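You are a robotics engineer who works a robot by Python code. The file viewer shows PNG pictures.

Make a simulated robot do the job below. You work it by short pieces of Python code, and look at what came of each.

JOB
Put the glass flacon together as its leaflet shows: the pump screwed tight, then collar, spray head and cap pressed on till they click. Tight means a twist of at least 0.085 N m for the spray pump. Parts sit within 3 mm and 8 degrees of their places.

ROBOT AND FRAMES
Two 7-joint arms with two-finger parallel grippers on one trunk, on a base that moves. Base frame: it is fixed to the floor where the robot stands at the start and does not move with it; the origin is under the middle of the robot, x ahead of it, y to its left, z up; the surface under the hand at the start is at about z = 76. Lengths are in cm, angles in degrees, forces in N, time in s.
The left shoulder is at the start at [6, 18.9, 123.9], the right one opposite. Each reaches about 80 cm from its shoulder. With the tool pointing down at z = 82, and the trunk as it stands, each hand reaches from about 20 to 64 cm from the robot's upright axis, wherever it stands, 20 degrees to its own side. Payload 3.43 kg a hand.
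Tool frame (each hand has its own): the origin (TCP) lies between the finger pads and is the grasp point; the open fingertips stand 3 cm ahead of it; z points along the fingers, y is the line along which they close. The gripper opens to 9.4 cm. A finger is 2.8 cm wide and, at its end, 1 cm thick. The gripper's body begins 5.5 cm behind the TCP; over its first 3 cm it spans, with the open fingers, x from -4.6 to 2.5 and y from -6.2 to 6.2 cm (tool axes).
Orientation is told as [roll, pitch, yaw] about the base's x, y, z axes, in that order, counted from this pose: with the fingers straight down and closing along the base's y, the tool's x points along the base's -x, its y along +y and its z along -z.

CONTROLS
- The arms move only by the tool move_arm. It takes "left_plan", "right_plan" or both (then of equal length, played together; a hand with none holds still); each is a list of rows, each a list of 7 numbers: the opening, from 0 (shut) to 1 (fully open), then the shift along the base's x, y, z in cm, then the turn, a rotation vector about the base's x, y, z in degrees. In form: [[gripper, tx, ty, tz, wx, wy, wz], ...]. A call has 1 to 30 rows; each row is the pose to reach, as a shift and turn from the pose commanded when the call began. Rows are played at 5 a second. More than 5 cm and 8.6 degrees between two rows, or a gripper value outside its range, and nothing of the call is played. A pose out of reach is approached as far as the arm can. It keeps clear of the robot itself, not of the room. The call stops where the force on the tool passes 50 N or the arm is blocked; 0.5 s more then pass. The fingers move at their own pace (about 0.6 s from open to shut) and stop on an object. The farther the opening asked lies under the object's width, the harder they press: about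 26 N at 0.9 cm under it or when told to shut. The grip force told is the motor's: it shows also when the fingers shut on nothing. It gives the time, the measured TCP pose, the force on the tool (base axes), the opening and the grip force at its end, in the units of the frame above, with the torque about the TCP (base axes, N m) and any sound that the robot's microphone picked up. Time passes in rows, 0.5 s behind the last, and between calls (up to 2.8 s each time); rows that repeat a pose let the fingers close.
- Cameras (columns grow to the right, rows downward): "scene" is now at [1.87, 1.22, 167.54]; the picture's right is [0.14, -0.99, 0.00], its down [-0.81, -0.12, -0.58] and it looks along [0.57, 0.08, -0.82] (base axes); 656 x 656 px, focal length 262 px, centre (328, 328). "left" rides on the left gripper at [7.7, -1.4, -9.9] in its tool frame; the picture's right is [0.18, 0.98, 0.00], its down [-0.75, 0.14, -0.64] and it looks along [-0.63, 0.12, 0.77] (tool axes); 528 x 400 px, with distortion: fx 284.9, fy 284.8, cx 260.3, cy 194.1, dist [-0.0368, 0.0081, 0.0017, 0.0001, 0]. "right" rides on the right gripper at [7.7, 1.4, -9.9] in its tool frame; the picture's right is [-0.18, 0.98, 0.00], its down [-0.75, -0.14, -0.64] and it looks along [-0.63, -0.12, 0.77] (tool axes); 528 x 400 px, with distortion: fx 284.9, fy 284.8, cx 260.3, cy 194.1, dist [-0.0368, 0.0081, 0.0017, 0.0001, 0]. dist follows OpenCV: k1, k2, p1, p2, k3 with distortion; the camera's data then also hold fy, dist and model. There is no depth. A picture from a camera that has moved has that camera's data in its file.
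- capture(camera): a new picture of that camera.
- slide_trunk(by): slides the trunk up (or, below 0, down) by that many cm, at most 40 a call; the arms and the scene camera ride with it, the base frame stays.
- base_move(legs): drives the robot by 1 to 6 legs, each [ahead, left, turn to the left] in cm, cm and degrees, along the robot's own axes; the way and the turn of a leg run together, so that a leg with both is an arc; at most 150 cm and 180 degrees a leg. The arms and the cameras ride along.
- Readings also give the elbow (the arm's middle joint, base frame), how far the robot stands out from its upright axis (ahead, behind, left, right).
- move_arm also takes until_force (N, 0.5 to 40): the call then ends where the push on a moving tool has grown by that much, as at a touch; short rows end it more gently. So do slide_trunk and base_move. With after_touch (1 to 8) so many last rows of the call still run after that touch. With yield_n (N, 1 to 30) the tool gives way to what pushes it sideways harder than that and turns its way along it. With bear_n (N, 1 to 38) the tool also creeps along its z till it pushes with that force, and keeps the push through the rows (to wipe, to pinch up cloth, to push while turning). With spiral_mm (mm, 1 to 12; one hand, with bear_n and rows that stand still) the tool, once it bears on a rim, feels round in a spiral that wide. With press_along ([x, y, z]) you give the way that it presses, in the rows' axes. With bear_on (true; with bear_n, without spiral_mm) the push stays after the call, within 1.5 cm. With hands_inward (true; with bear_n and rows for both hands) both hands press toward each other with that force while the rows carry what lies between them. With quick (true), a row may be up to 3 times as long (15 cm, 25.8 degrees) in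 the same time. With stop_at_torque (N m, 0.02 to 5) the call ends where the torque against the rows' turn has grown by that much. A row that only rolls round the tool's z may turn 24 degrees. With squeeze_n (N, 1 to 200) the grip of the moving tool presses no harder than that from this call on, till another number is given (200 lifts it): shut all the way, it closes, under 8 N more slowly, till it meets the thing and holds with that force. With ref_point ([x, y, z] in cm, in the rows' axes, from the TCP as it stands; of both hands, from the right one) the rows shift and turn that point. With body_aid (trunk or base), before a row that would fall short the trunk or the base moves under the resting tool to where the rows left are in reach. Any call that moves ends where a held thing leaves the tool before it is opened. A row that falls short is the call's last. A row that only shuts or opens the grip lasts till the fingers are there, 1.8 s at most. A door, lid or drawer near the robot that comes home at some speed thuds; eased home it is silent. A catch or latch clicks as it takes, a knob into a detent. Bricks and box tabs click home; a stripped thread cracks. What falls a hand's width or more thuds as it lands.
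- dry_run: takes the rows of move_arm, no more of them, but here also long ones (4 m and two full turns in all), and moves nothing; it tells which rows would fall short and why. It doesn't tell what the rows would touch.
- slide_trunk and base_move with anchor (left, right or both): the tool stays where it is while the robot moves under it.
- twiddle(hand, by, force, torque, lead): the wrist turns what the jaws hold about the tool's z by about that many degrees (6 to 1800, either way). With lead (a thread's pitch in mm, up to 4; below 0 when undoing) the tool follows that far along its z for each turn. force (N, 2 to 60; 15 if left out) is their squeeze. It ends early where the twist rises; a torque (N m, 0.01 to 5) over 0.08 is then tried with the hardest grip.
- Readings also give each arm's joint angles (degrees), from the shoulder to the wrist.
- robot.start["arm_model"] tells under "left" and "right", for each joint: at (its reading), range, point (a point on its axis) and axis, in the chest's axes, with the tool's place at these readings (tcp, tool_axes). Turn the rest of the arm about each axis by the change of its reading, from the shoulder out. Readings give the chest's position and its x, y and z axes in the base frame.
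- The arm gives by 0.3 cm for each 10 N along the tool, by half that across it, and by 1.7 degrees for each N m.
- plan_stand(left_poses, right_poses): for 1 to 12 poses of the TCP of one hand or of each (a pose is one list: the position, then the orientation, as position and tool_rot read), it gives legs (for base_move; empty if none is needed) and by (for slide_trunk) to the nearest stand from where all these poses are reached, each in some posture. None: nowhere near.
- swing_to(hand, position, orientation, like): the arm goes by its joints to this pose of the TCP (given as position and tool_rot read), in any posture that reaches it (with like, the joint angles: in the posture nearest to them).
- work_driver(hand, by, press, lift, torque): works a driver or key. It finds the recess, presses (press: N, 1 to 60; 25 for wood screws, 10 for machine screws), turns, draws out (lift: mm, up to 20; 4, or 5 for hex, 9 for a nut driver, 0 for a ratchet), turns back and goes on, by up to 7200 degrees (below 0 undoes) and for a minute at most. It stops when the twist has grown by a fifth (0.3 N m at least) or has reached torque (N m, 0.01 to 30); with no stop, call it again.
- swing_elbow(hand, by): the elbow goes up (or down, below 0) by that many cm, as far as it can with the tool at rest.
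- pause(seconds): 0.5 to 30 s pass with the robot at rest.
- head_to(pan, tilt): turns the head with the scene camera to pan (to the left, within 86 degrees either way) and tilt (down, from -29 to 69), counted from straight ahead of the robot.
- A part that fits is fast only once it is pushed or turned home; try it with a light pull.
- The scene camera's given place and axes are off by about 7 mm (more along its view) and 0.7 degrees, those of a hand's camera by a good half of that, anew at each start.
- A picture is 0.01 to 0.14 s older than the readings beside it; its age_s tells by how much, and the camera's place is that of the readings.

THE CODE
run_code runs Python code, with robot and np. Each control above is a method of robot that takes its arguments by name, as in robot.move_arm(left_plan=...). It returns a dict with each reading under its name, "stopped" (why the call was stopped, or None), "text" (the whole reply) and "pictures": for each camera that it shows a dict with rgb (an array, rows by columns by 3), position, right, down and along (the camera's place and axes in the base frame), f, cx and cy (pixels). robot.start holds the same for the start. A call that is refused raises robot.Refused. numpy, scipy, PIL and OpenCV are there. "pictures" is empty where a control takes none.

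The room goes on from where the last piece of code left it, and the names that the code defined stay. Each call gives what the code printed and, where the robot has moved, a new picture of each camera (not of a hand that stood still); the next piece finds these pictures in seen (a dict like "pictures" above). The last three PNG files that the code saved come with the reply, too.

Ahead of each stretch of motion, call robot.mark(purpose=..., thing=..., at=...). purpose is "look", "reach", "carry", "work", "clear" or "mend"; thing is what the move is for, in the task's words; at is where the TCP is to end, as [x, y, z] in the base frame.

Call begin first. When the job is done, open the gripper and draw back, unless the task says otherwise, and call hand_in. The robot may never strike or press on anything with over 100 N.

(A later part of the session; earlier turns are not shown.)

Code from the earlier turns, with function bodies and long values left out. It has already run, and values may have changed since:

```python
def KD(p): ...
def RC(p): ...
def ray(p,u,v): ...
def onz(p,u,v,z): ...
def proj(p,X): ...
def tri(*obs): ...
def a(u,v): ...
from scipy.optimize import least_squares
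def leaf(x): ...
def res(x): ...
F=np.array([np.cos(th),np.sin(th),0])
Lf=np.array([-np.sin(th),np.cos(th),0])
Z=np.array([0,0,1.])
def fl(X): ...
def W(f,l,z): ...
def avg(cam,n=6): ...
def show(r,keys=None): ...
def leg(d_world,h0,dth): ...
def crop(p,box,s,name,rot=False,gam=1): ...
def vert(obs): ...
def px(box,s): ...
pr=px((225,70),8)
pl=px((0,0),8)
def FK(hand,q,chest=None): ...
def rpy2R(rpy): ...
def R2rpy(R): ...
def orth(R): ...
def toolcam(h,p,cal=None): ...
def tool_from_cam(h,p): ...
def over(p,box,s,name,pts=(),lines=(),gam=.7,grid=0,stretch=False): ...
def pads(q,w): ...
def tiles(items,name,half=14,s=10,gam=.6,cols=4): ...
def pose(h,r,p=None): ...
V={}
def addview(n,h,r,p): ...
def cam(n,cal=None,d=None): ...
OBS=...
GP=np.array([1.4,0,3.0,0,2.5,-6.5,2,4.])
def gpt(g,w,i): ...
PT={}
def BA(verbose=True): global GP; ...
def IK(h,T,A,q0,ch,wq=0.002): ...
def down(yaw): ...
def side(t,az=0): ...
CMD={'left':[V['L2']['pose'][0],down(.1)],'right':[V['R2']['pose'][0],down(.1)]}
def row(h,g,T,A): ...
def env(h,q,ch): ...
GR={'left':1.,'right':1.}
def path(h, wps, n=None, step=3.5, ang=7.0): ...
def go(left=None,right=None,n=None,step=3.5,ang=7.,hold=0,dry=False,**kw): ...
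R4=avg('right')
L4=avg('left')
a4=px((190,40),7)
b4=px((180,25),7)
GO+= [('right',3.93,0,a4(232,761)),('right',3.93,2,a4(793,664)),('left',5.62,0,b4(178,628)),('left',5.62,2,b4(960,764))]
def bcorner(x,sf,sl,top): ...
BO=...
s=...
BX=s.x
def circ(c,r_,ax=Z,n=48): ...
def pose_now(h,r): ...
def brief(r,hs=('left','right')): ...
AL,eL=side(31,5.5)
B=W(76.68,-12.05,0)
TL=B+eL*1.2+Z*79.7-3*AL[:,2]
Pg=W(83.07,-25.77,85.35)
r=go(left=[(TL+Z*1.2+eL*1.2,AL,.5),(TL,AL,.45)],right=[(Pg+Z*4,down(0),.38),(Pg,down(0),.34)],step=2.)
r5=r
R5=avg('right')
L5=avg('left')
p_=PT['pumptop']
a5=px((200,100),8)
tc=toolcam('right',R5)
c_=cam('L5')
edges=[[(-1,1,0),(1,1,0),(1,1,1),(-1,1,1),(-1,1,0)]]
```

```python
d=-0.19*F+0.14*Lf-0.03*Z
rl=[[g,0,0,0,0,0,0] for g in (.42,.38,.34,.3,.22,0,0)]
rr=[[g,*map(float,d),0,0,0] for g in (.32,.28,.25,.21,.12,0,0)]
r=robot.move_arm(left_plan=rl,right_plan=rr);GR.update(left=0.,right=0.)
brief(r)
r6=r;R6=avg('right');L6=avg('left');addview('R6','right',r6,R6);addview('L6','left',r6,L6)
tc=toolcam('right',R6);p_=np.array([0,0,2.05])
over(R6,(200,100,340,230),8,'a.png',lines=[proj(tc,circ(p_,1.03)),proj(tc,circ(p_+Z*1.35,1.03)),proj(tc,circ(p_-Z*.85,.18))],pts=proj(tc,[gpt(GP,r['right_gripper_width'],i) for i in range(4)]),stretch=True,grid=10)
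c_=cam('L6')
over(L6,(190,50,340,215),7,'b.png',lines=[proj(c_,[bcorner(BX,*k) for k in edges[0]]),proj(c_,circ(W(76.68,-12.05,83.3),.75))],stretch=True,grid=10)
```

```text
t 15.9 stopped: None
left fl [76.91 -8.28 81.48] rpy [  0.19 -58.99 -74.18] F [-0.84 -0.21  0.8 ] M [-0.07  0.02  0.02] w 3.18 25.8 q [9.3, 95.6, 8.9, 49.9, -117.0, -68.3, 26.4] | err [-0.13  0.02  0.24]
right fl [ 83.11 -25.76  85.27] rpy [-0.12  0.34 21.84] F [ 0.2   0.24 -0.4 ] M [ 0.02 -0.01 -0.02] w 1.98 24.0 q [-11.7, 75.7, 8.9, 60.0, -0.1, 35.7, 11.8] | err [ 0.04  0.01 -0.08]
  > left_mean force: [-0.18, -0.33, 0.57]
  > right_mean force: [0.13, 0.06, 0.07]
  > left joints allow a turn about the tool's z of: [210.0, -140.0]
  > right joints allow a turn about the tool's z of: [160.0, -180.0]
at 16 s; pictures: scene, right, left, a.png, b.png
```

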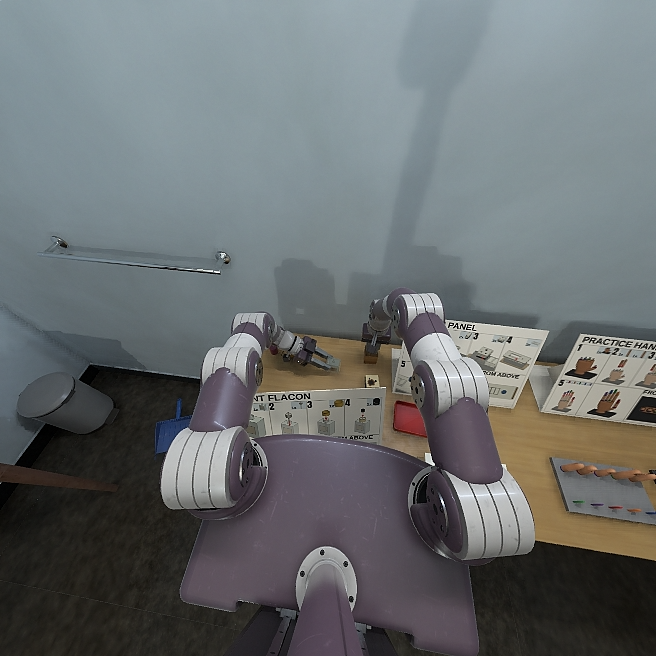

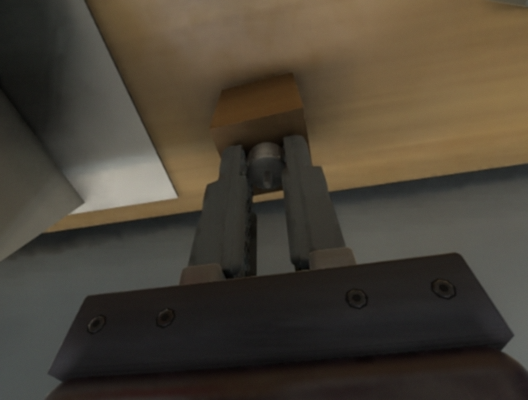

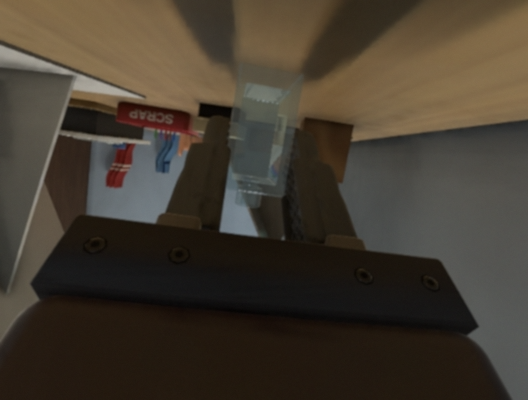

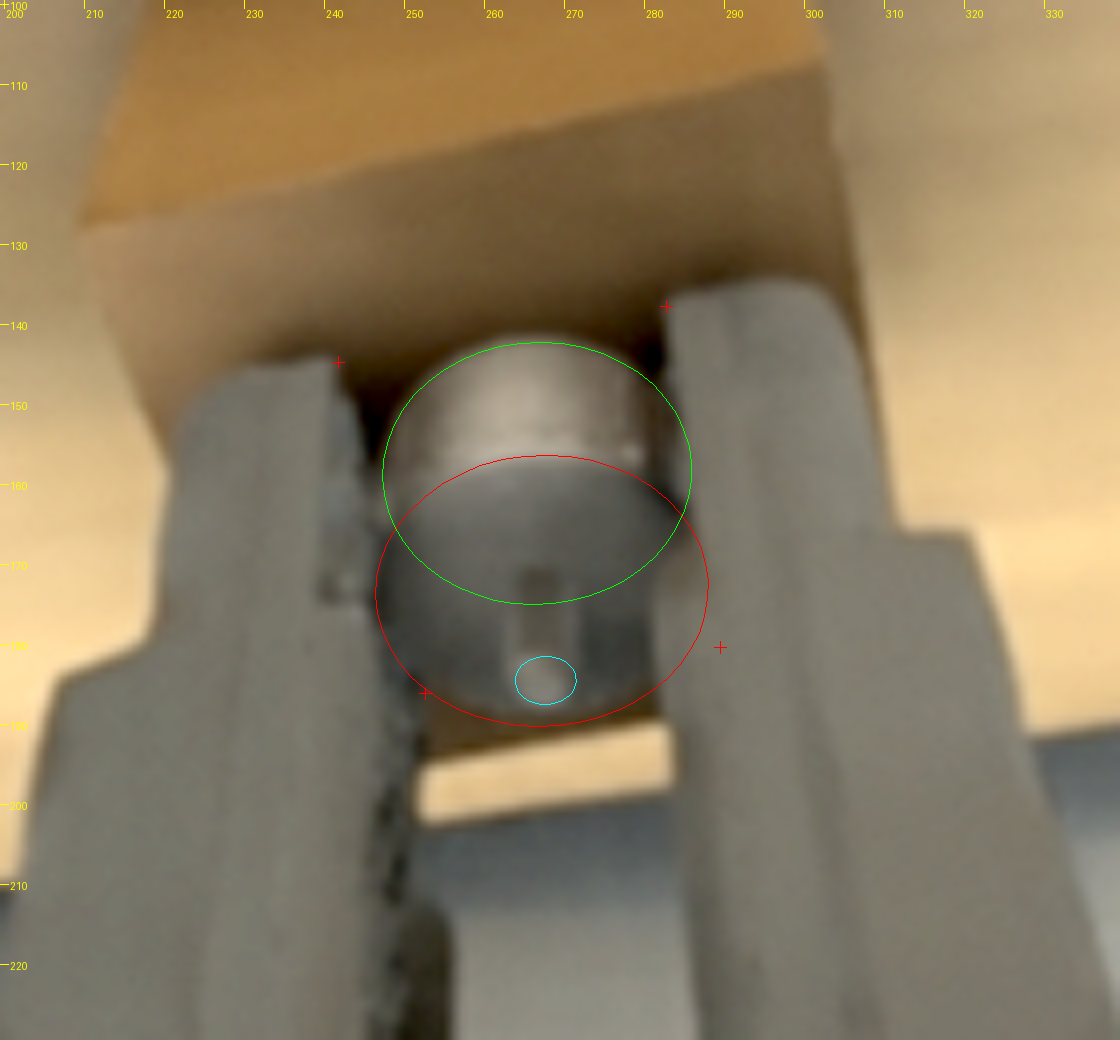

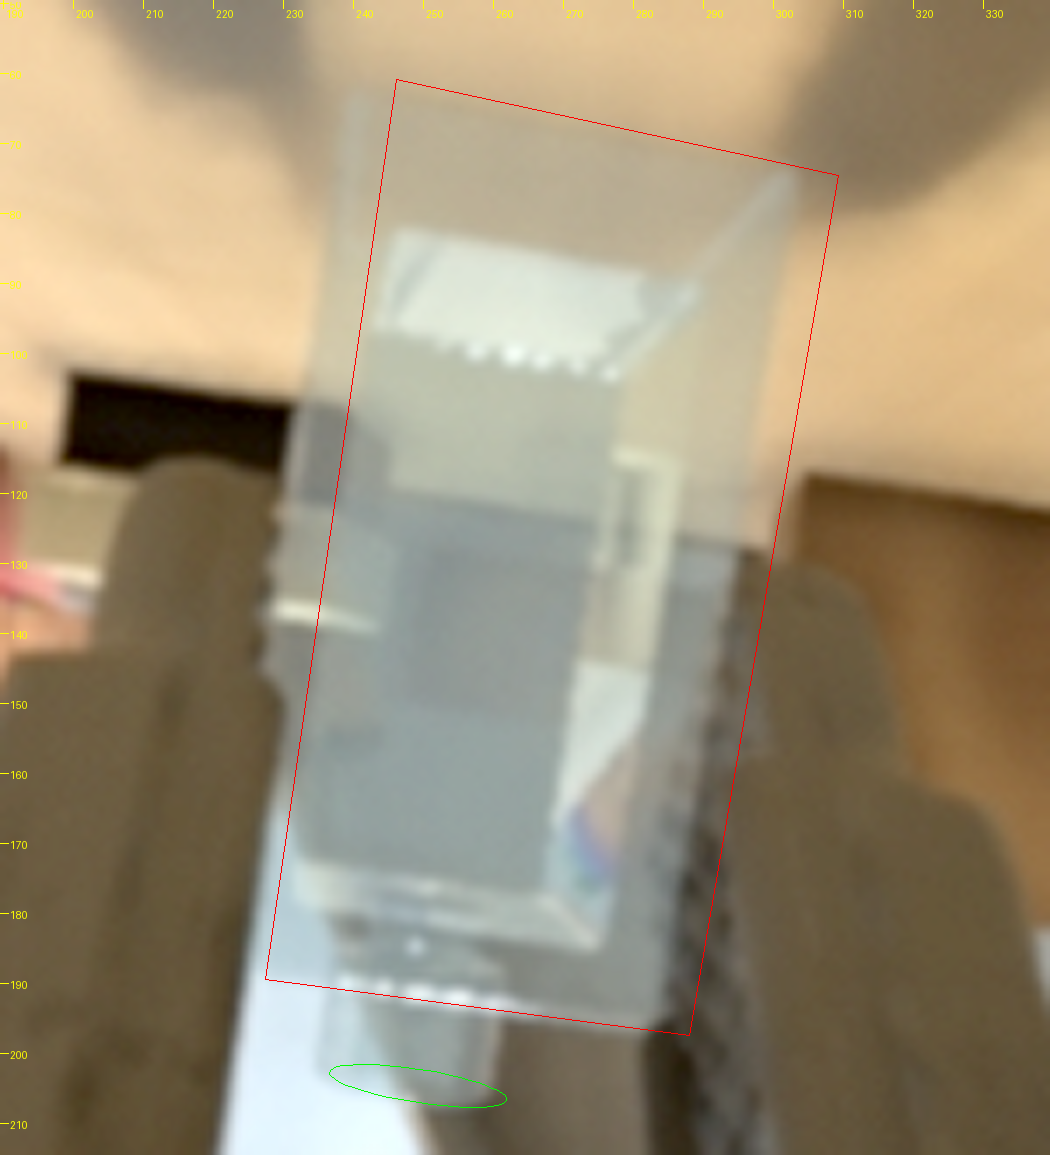

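```python
CMD['right'][0]=W(83.07,-25.77,85.32)
robot.mark(purpose='carry',thing='spray pump',at=list(map(float,W(76.65,-12.05,86))))
r=go(right=[(W(83.07,-25.77,92.6),down(0),0)],step=1.6)
r7=r;R7=avg('right');addview('R7','right',r7,R7)
tc=toolcam('right',R7);p_=np.array([0,0,2.05])
over(R7,(200,70,340,200),8,'a.png',lines=[proj(tc,circ(p_,1.03)),proj(tc,circ(p_+Z*1.35,1.03)),proj(tc,circ(p_-Z*.85,.18))],pts=proj(tc,[[0,0,z] for z in (5,6,7,8,9)]),stretch=True,grid=10)
```

```text
t 17.5 stopped: None
right fl [ 83.28 -25.76  92.61] rpy [-0.13  0.36 21.78] F [-0.2  0.3 -0.2] M [-0.    0.02 -0.01] w 1.98 23.6 q [-11.7, 64.0, 9.4, 67.8, -0.1, 39.1, 11.8] | err [0.21 0.01 0.01]
  > right joints allow a turn about the tool's z of: [160.0, -180.0]
at 18 s; pictures: scene, right, a.png
```

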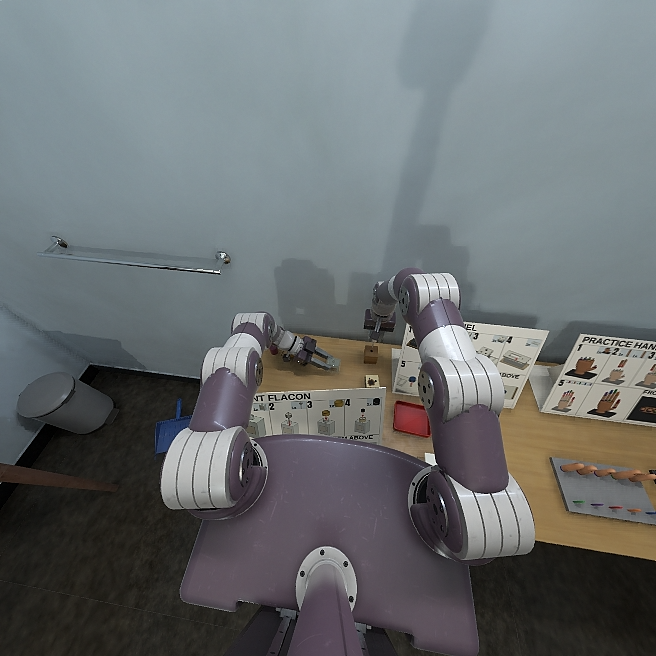

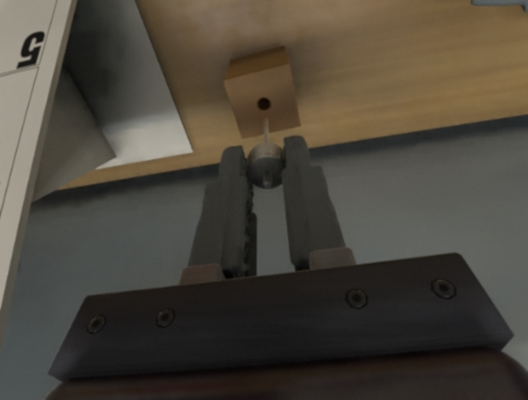

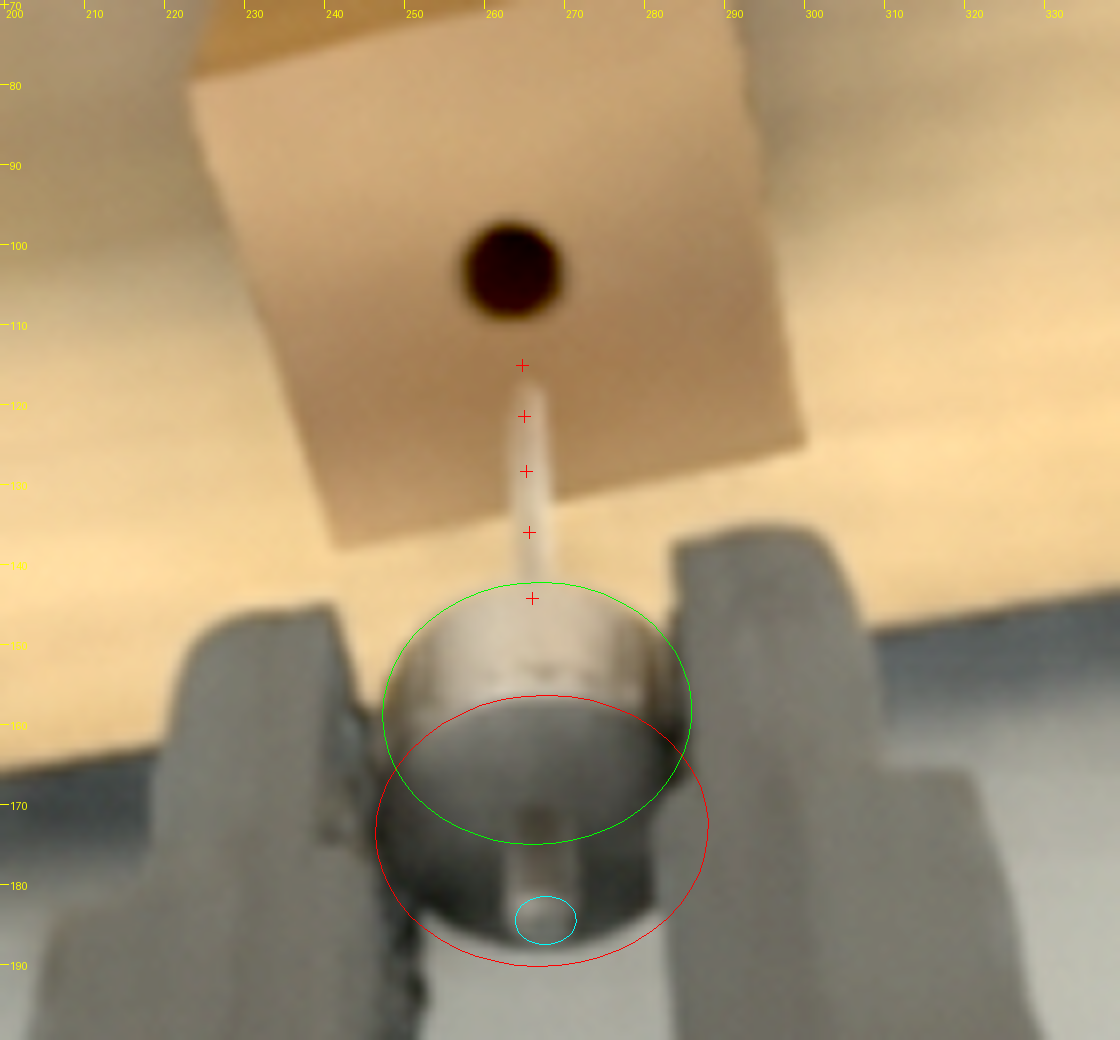

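```python
a7=px((200,70),8)
OBS['woodFRt'].update(R7=a7(187,82));OBS['woodBLt'].update(R7=a7(809,446));OBS['woodBRt']=dict(R7=a7(335,553),R4=a4(352,719))
args=dict(right=[(W(80.5,-20,93.4),down(12),0),(W(77.3,-13.5,93.4),down(95),0),(W(76.62,-12.05,92.7),down(180),0)],n=29,step=2.2)
go(dry=True,**args)
r=go(**args)
r8=r;R8=avg('right');L8=avg('left');addview('R8','right',r8,R8);addview('L8','left',r8,L8)
c_=cam('R8');tc=toolcam('right',R8)
over(R8,(210,50,320,160),10,'a.png',lines=[proj(c_,circ(W(76.62,-12.05,83.3),.75))],stretch=True,grid=10)
c_=cam('L8')
over(L8,(205,170,295,245),12,'b.png',lines=[proj(c_,circ(W(76.62,-12.05,83.3),.75))],stretch=True,grid=10)
```

```text
every row is in reach
t 23.9 stopped: None
right fl [ 76.78 -12.06  92.61] rpy [   0.01   -0.06 -158.19] F [ 0.06 -0.67  1.2 ] M [ 0.02 -0.01  0.  ] w 1.98 24.3 q [-29.2, 60.3, 13.3, 70.2, 0.0, 36.1, -150.8] | err [ 0.16 -0.01 -0.09]
  > right joints allow a turn about the tool's z of: [320.0, -20.0]
at 24 s; pictures: scene, right, a.png, b.png
```

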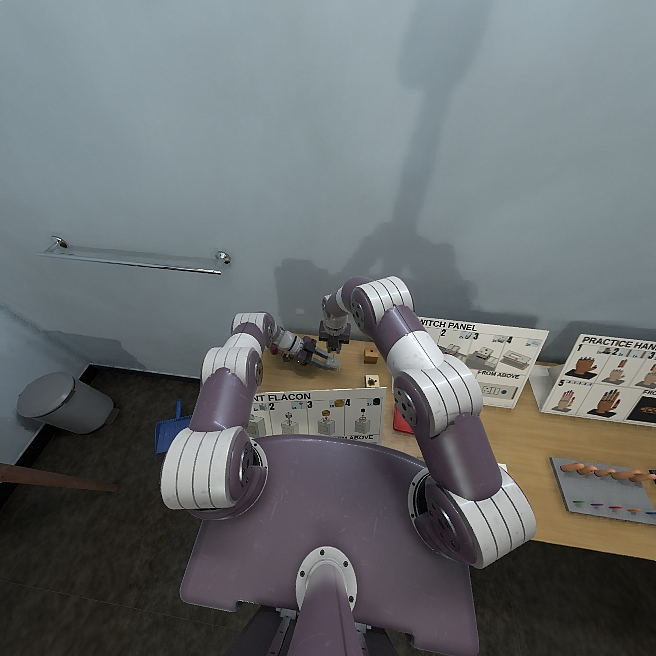

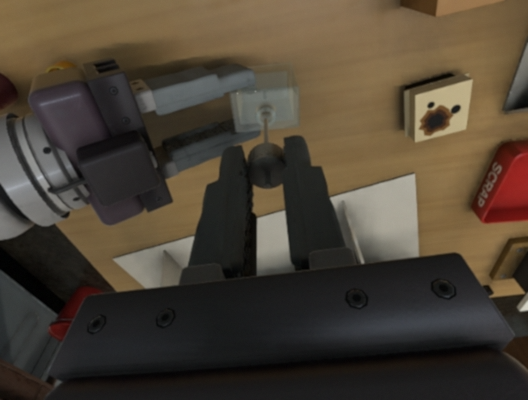

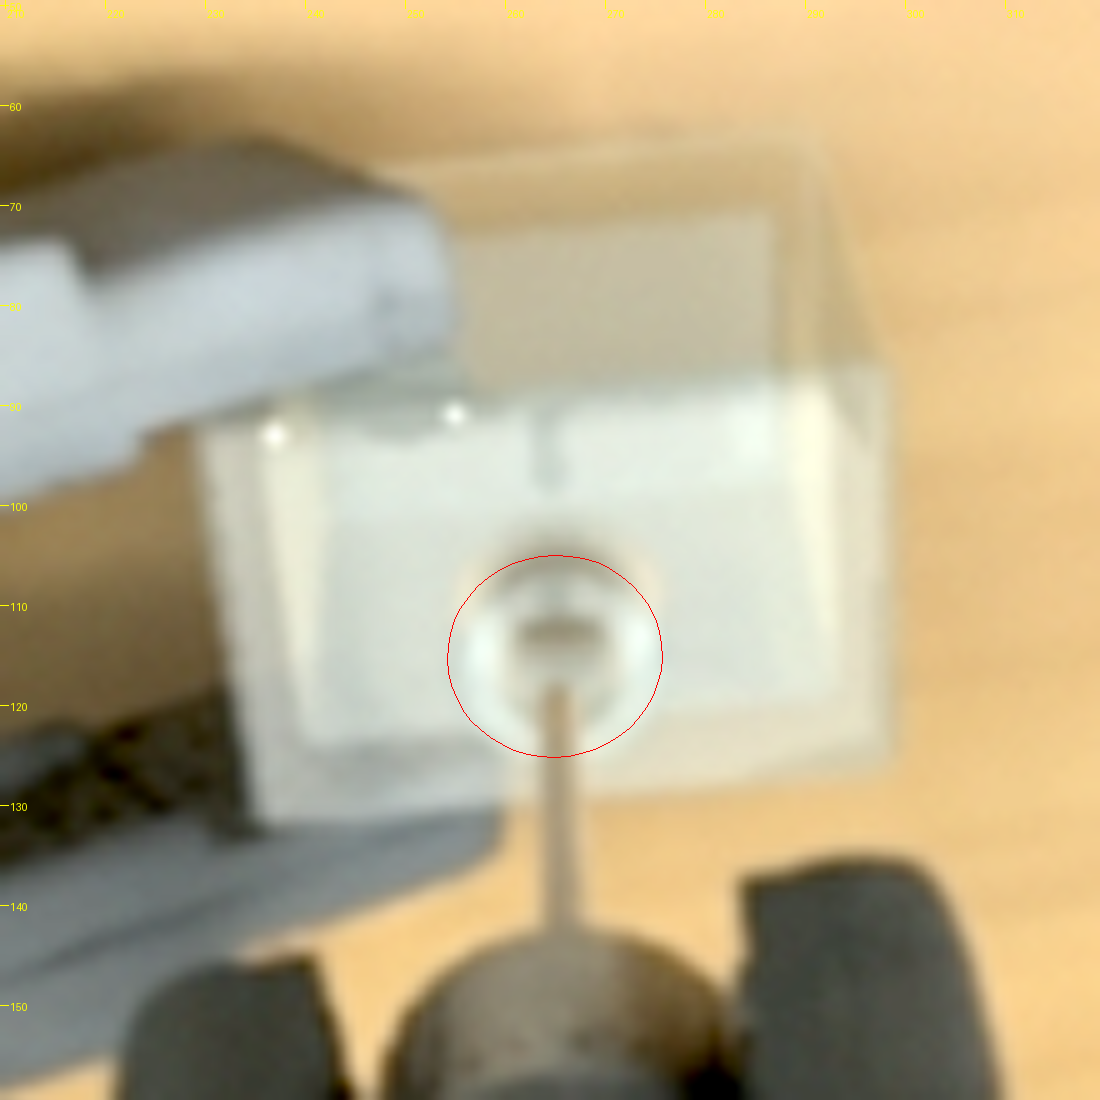

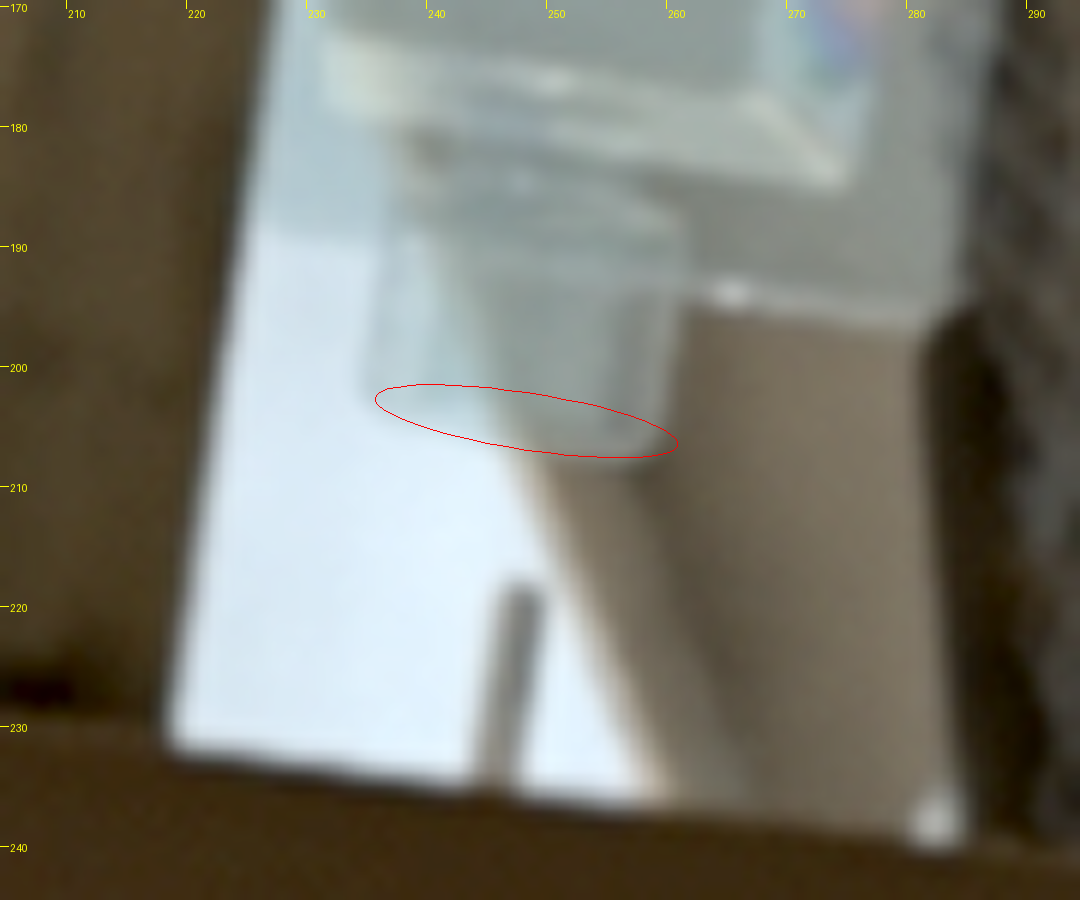

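```python
a8=px((210,50),10);b8=px((205,170),12)
OBS['neck']=dict(R8=a8(563,670),L8=b8(513,422));OBS['tip']=dict(R8=a8(557,690),L8=b8(523,583))
OBS['sockBL']['R8']=(473.2,79.3)
tiles([(R8,(473.2,79.3)),(R8,tuple(proj(cam('R8'),PT['sockhole'])[0])),(R8,tuple(proj(cam('R8'),PT['woodFLt'])[0]))],'a.png')
del OBS['sockBL']['R8']
BA()
print(fl(PT['tip']-PT['neck']))
t,A=V['R8']['pose'];t=t+V['R8']['d'][:3];print('tip in tool',A.T@(PT['tip']-t),'neck in tool',A.T@(PT['neck']-t))
```

```text
R [ 0.43 -0.26  0.43 -0.36 -0.13 -0.31] [0.05 0.02 0.08 0.14 0.1  0.08]
L [-0.13  0.11 -0.27 -0.14 -0.06  0.07] [0.05 0.03 0.08 0.14 0.11 0.07]
g [ 1.33  0.08  2.99  0.01  2.48 -6.32  2.11  3.84] cost 18.911605505803067 67
R2 [-0.01  0.02 -0.    0.01  0.01 -0.  ]
L2 [-0.02 -0.05  0.02 -0.05 -0.   -0.01]
L3 [ 0.  0. -0.  0.  0.  0.]
R4 [-0.04 -0.05 -0.02  0.    0.   -0.01]
L4 [ 0.1   0.03 -0.   -0.    0.    0.03]
R5 [ 0. -0. -0.  0.  0.  0.]
L5 [-0.  0.  0. -0. -0. -0.]
R6 [ 0.  0.  0.  0. -0.  0.]
L6 [ 0. -0. -0.  0.  0. -0.]
R7 [-0.01  0.04  0.    0.    0.    0.01]
R8 [-0. -0.  0.  0. -0.  0.]
L8 [ 0.  0. -0. -0.  0.  0.]
pumptop [ 83.05 -25.8   83.25]
woodFLb [ 80.62 -23.55  76.16]
woodFRb [ 80.84 -28.24  76.35]
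woodFLt [ 80.51 -23.52  81.88]
sockBL [ 74.35 -24.32  79.09]
sockhole [ 73.18 -25.81  79.02]
captop [81.   12.11 80.01]
coltop [80.68  4.92 77.63]
woodFRt [ 80.93 -28.31  81.6 ]
woodBLt [ 85.28 -23.28  81.88]
woodBLb [ 85.27 -23.33  76.16]
woodBRt [ 84.96 -27.8   83.07]
neck [ 76.55 -12.09  83.33]
tip [ 76.74 -12.07  84.11]
[('left', 9.4, 1, array([-0.56,  0.99]))]
[0.19 0.02 0.78]
tip in tool [-0.03  0.01  8.5 ] neck in tool [-0.22  0.03  9.28]
at 24 s; pictures: a.png
```

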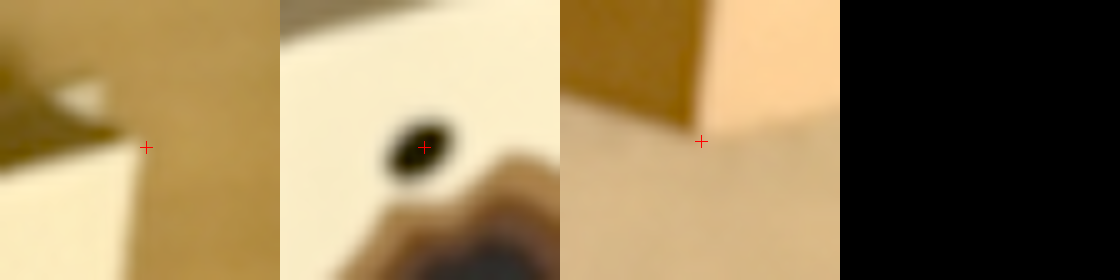

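```python
del OBS['woodBRt']
CMD['right'][0]=t.copy()
N=PT['neck'].copy()
r=go(right=[(W(76.56,-12.09,92.2),down(180),0),(W(76.56,-12.09,87.05),down(180),0)],step=.7,until_force=4)
r9=r;R9=avg('right');L9=avg('left');addview('R9','right',r9,R9)
c_=cam('L8');c_['rgb']=L9['rgb']
over(L9,(205,170,295,245),12,'b.png',lines=[proj(c_,circ(N,.75)),proj(c_,circ(N+Z*.3,1.03))],stretch=True,grid=10)
tc=toolcam('right',R9);p_=np.array([0,0,2.05])
over(R9,(210,90,320,200),10,'a.png',lines=[proj(tc,circ(p_+Z*1.35,1.03)),proj(tc,circ([0,0,87.05-82.2],.75))],stretch=True,grid=10)
```

```text
t 26.6 stopped: None
right fl [ 76.54 -11.98  87.19] rpy [   0.02    0.01 -158.23] F [0.65 0.82 0.3 ] M [ 0.    0.03 -0.03] w 1.98 23.6 q [-29.5, 68.2, 13.9, 64.9, 0.0, 32.8, -150.5] | err [-0.02  0.11  0.14]
  > right joints allow a turn about the tool's z of: [320.0, -20.0]
at 27 s; pictures: scene, right, b.png, a.png
```

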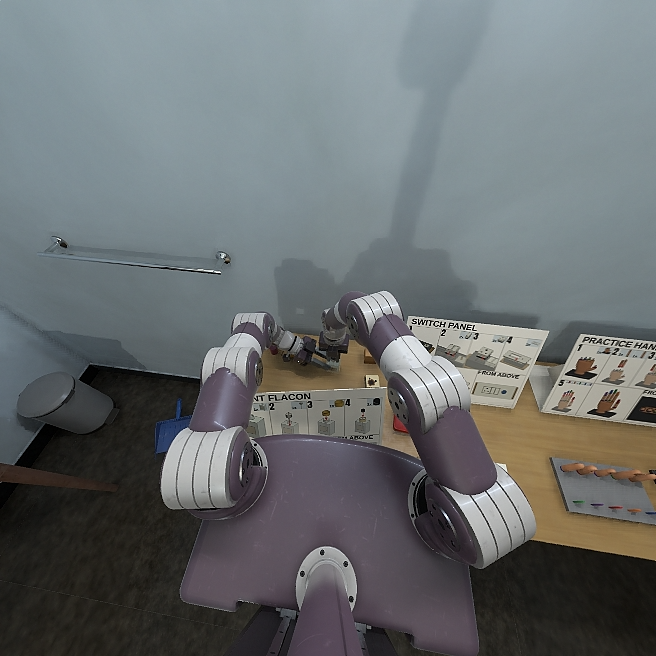

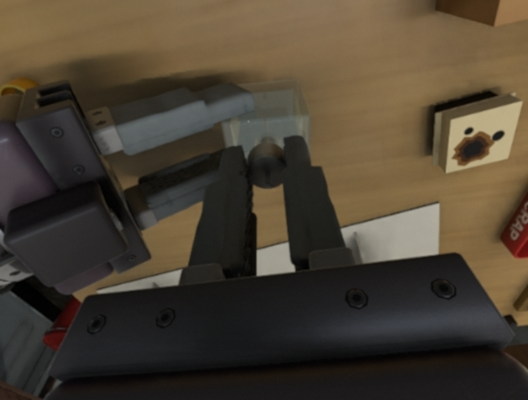

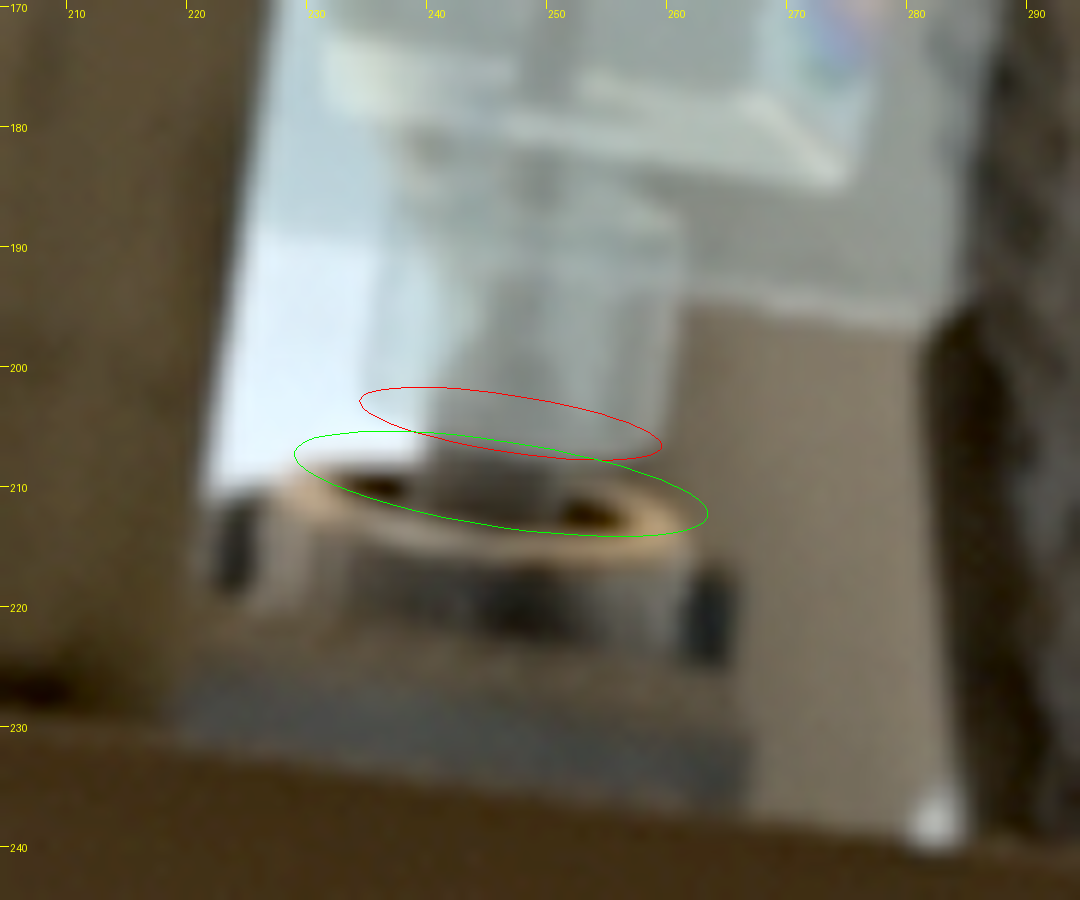

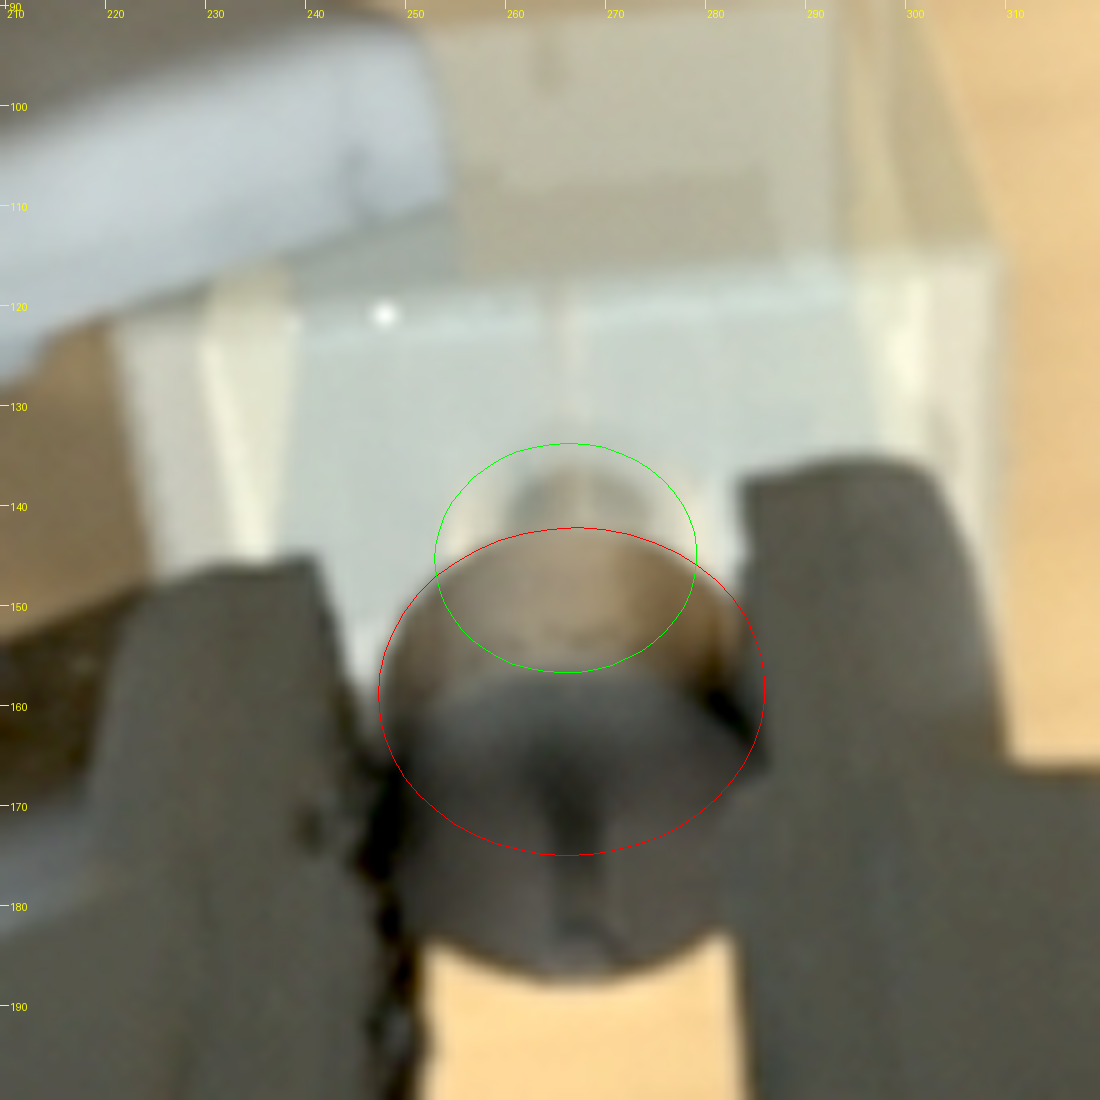

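```python
c=CMD['right'][0]+0.06*F-0.03*Lf
r=go(right=[(c-Z*.2,down(180),0),(c-Z*1.6,down(180),0)],n=12,until_force=2.5)
L10=avg('left')
c_=cam('L8')
over(L10,(205,170,295,245),12,'b.png',lines=[proj(c_,circ(N,.75)),proj(c_,circ(N-Z*1.1,1.03))],stretch=True,grid=10)
brief(r,['left'])
```

```text
t 28.8 stopped: stopped in row 9 (right hand): the force on the tool changed by as much as was asked; the commanded pose now lies on the row's line, as far along as the tool got
right fl [ 76.62 -12.05  86.07] rpy [  -0.04   -0.01 -158.27] F [-0.43  0.82  0.9 ] M [ 0.01  0.02 -0.01] w 1.98 24.4 q [-29.3, 69.9, 13.9, 63.6, 0.1, 32.5, -150.7] | err [ 0.03 -0.02 -0.06]
  > right joints allow a turn about the tool's z of: [320.0, -20.0]
  > stopped in row 9 (right hand): the force on the tool changed by as much as was asked; the commanded pose now lies on the row's line, as far along as the tool got
t 28.8 stopped: stopped in row 9 (right hand): the force on the tool changed by as much as was asked; the commanded pose now lies on the row's line, as far along as the tool got
left fl [76.92 -8.25 81.43] rpy [  0.13 -58.98 -74.04] F [ 0.19 -0.61  0.4 ] M [-0.    0.02  0.01] w 3.18 25.5 q [9.3, 95.7, 8.9, 49.8, -117.1, -68.3, 26.5] | err [-0.12  0.04  0.19]
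  > right joints allow a turn about the tool's z of: [320.0, -20.0]
  > stopped in row 9 (right hand): the force on the tool changed by as much as was asked; the commanded pose now lies on the row's line, as far along as the tool got
at 29 s; pictures: scene, right, b.png
```

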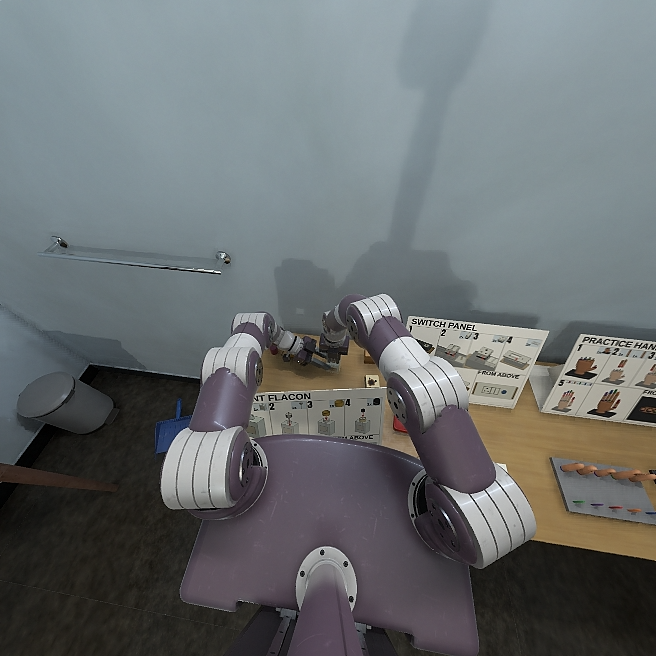

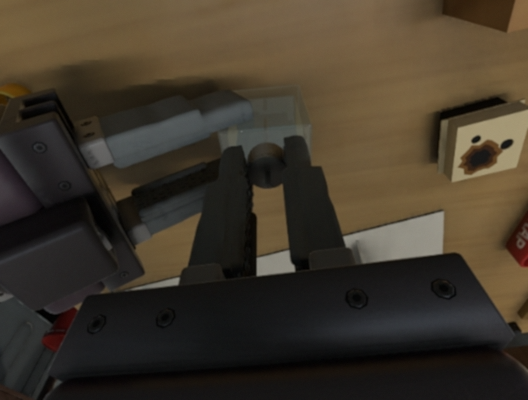

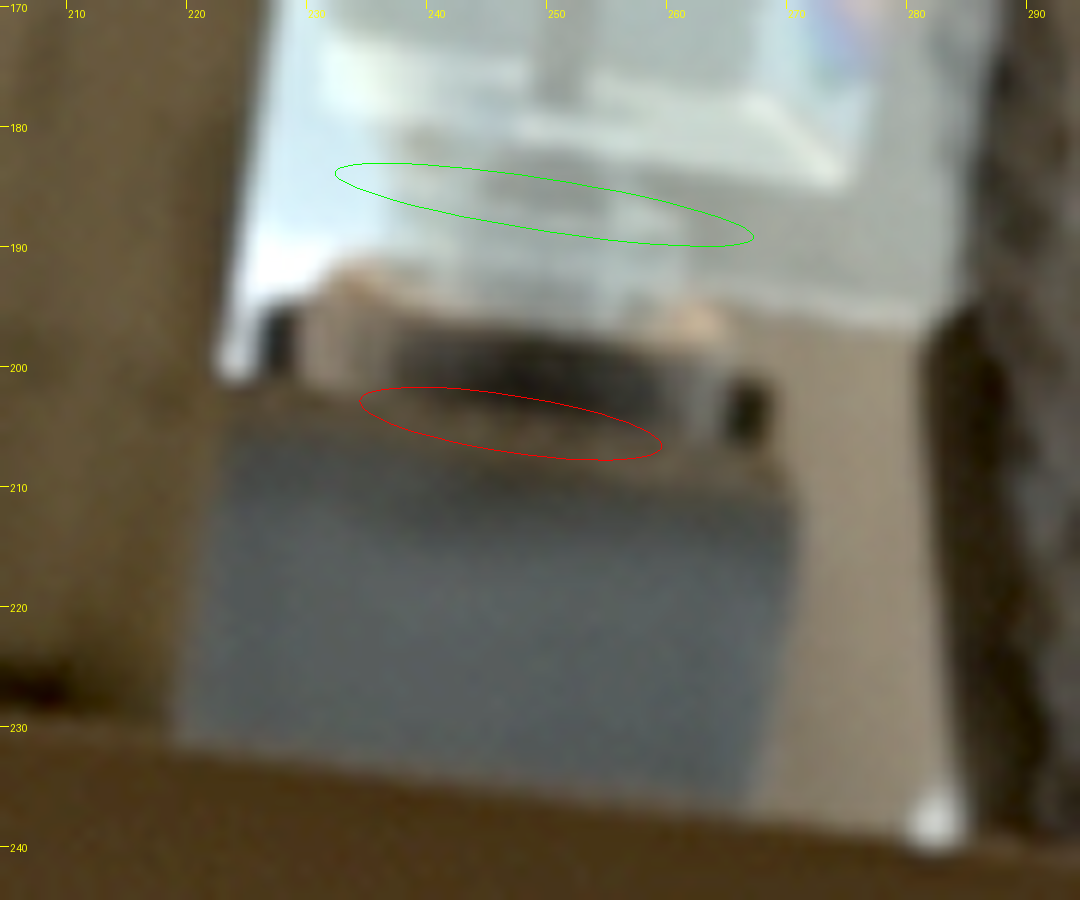

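```python
robot.mark(purpose='work',thing='spray pump',at=list(map(float,W(76.6,-12.07,85.7))))
angs=np.r_[5,12,np.arange(24,313,12)]
rows=[[0,0,0,0,0,0,-float(a_)] for a_ in angs]
d_=robot.dry_run(right_plan=rows);print(d_['text'])
if 'every row' in d_['text']:
    r=robot.move_arm(right_plan=rows,bear_n=4,stop_at_torque=0.1);brief(r)
    L11=avg('left');over(L11,(205,170,295,245),12,'b.png',lines=[proj(c_,circ(N,.75)),proj(c_,circ(N-Z*1.1,1.03))],stretch=True,grid=10)
```

```text
every row is in reach
t 34.7 stopped: None
left fl [76.91 -8.22 81.37] rpy [  0.12 -58.98 -74.02] F [ 0.74  0.24 -0.1 ] M [0.05 0.04 0.03] w 3.18 25.7 q [9.3, 95.8, 8.8, 49.7, -117.1, -68.3, 26.6] | err [-0.13  0.07  0.13]
right fl [ 76.59 -12.07  85.93] rpy [  -0.01   -0.24 -110.27] F [-1.71 -0.5   2.7 ] M [0.03 0.02 0.02] w 1.98 23.3 q [-29.3, 69.4, 16.3, 61.1, -0.1, 33.3, 161.5] | err [-0.   -0.03 -0.19]
  > right joints allow a turn about the tool's z of: [10.0, -330.0]
at 35 s; pictures: scene, right, b.png
```

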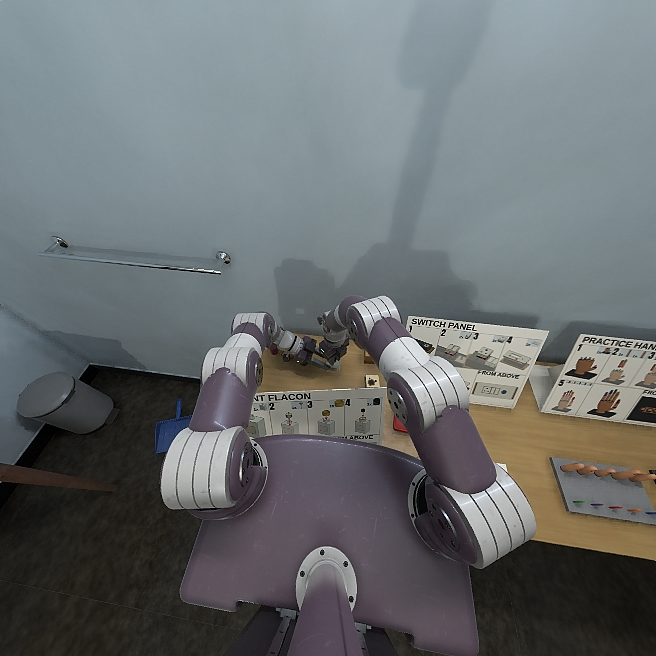

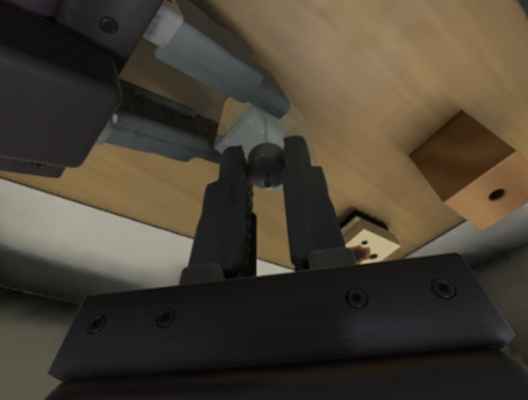

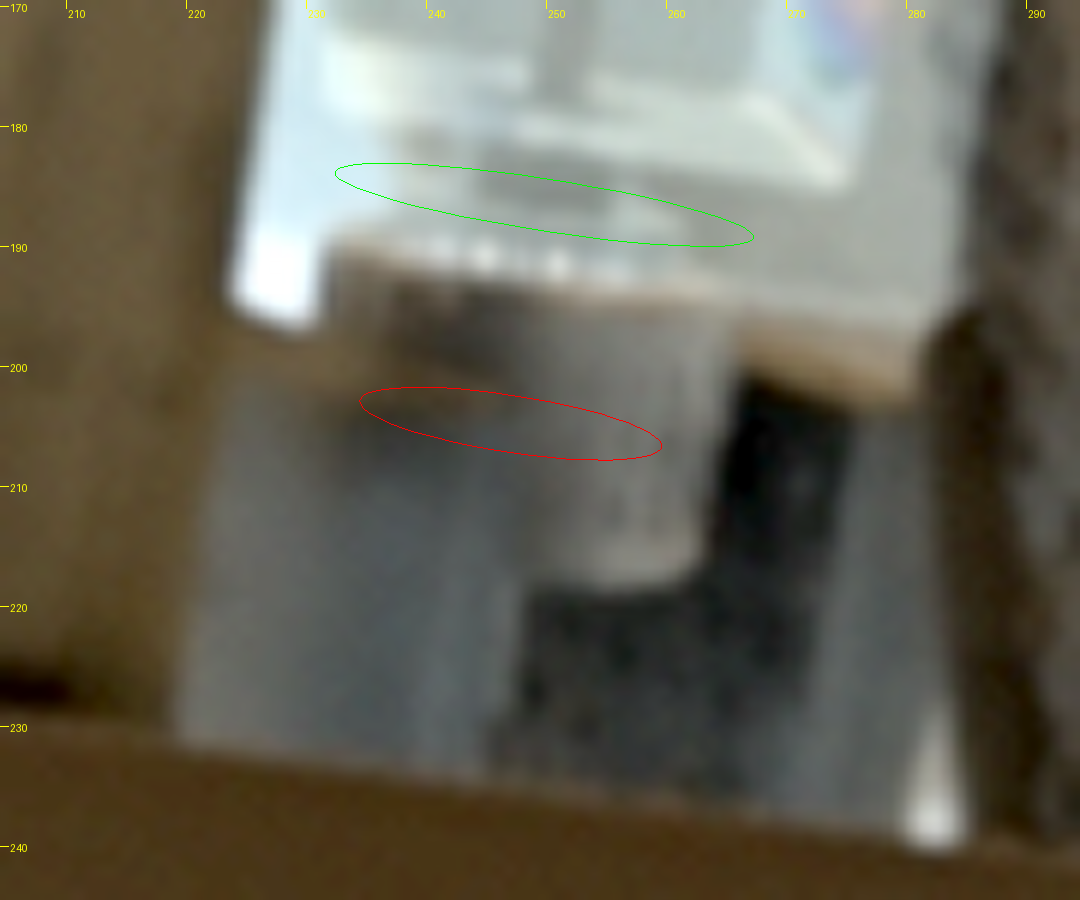

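```python
r=robot.twiddle(hand='right',by=600,force=10,torque=0.12,lead=2.5);brief(r)
L12=avg('left');over(L12,(205,170,295,245),12,'b.png',lines=[proj(c_,circ(N,.75)),proj(c_,circ(N-Z*1.1,1.03))],stretch=True,grid=10)
```

```text
t 66.0 stopped: the twist at the wrist rose to the torque asked for
left fl [76.89 -8.25 81.38] rpy [  0.18 -58.98 -74.11] F [ 0.39  0.17 -0.2 ] M [ 0.01  0.04 -0.03] w 3.18 25.9 q [9.3, 95.7, 8.9, 49.8, -117.1, -68.3, 26.5] | err [-0.15  0.05  0.13]
right fl [ 76.57 -12.11  85.7 ] rpy [ 0.19 -0.4  95.59] F [-0.69  0.17  0.8 ] M [-0.    0.02 -0.01] w 3.17 0.0 q [-29.1, 67.5, 21.2, 57.6, 0.7, 33.5, -45.3] | err [-0.02 -0.08 -0.42]
  > left_mean force: [0.01, -0.48, 0.42]
  > right_mean force: [-0.26, 0.55, 0.1]
  > fingers rolled: 392.0
  > strokes: 6
  > stopped: the twist at the wrist rose to the torque asked for
at 66 s; pictures: scene, right, b.png
```

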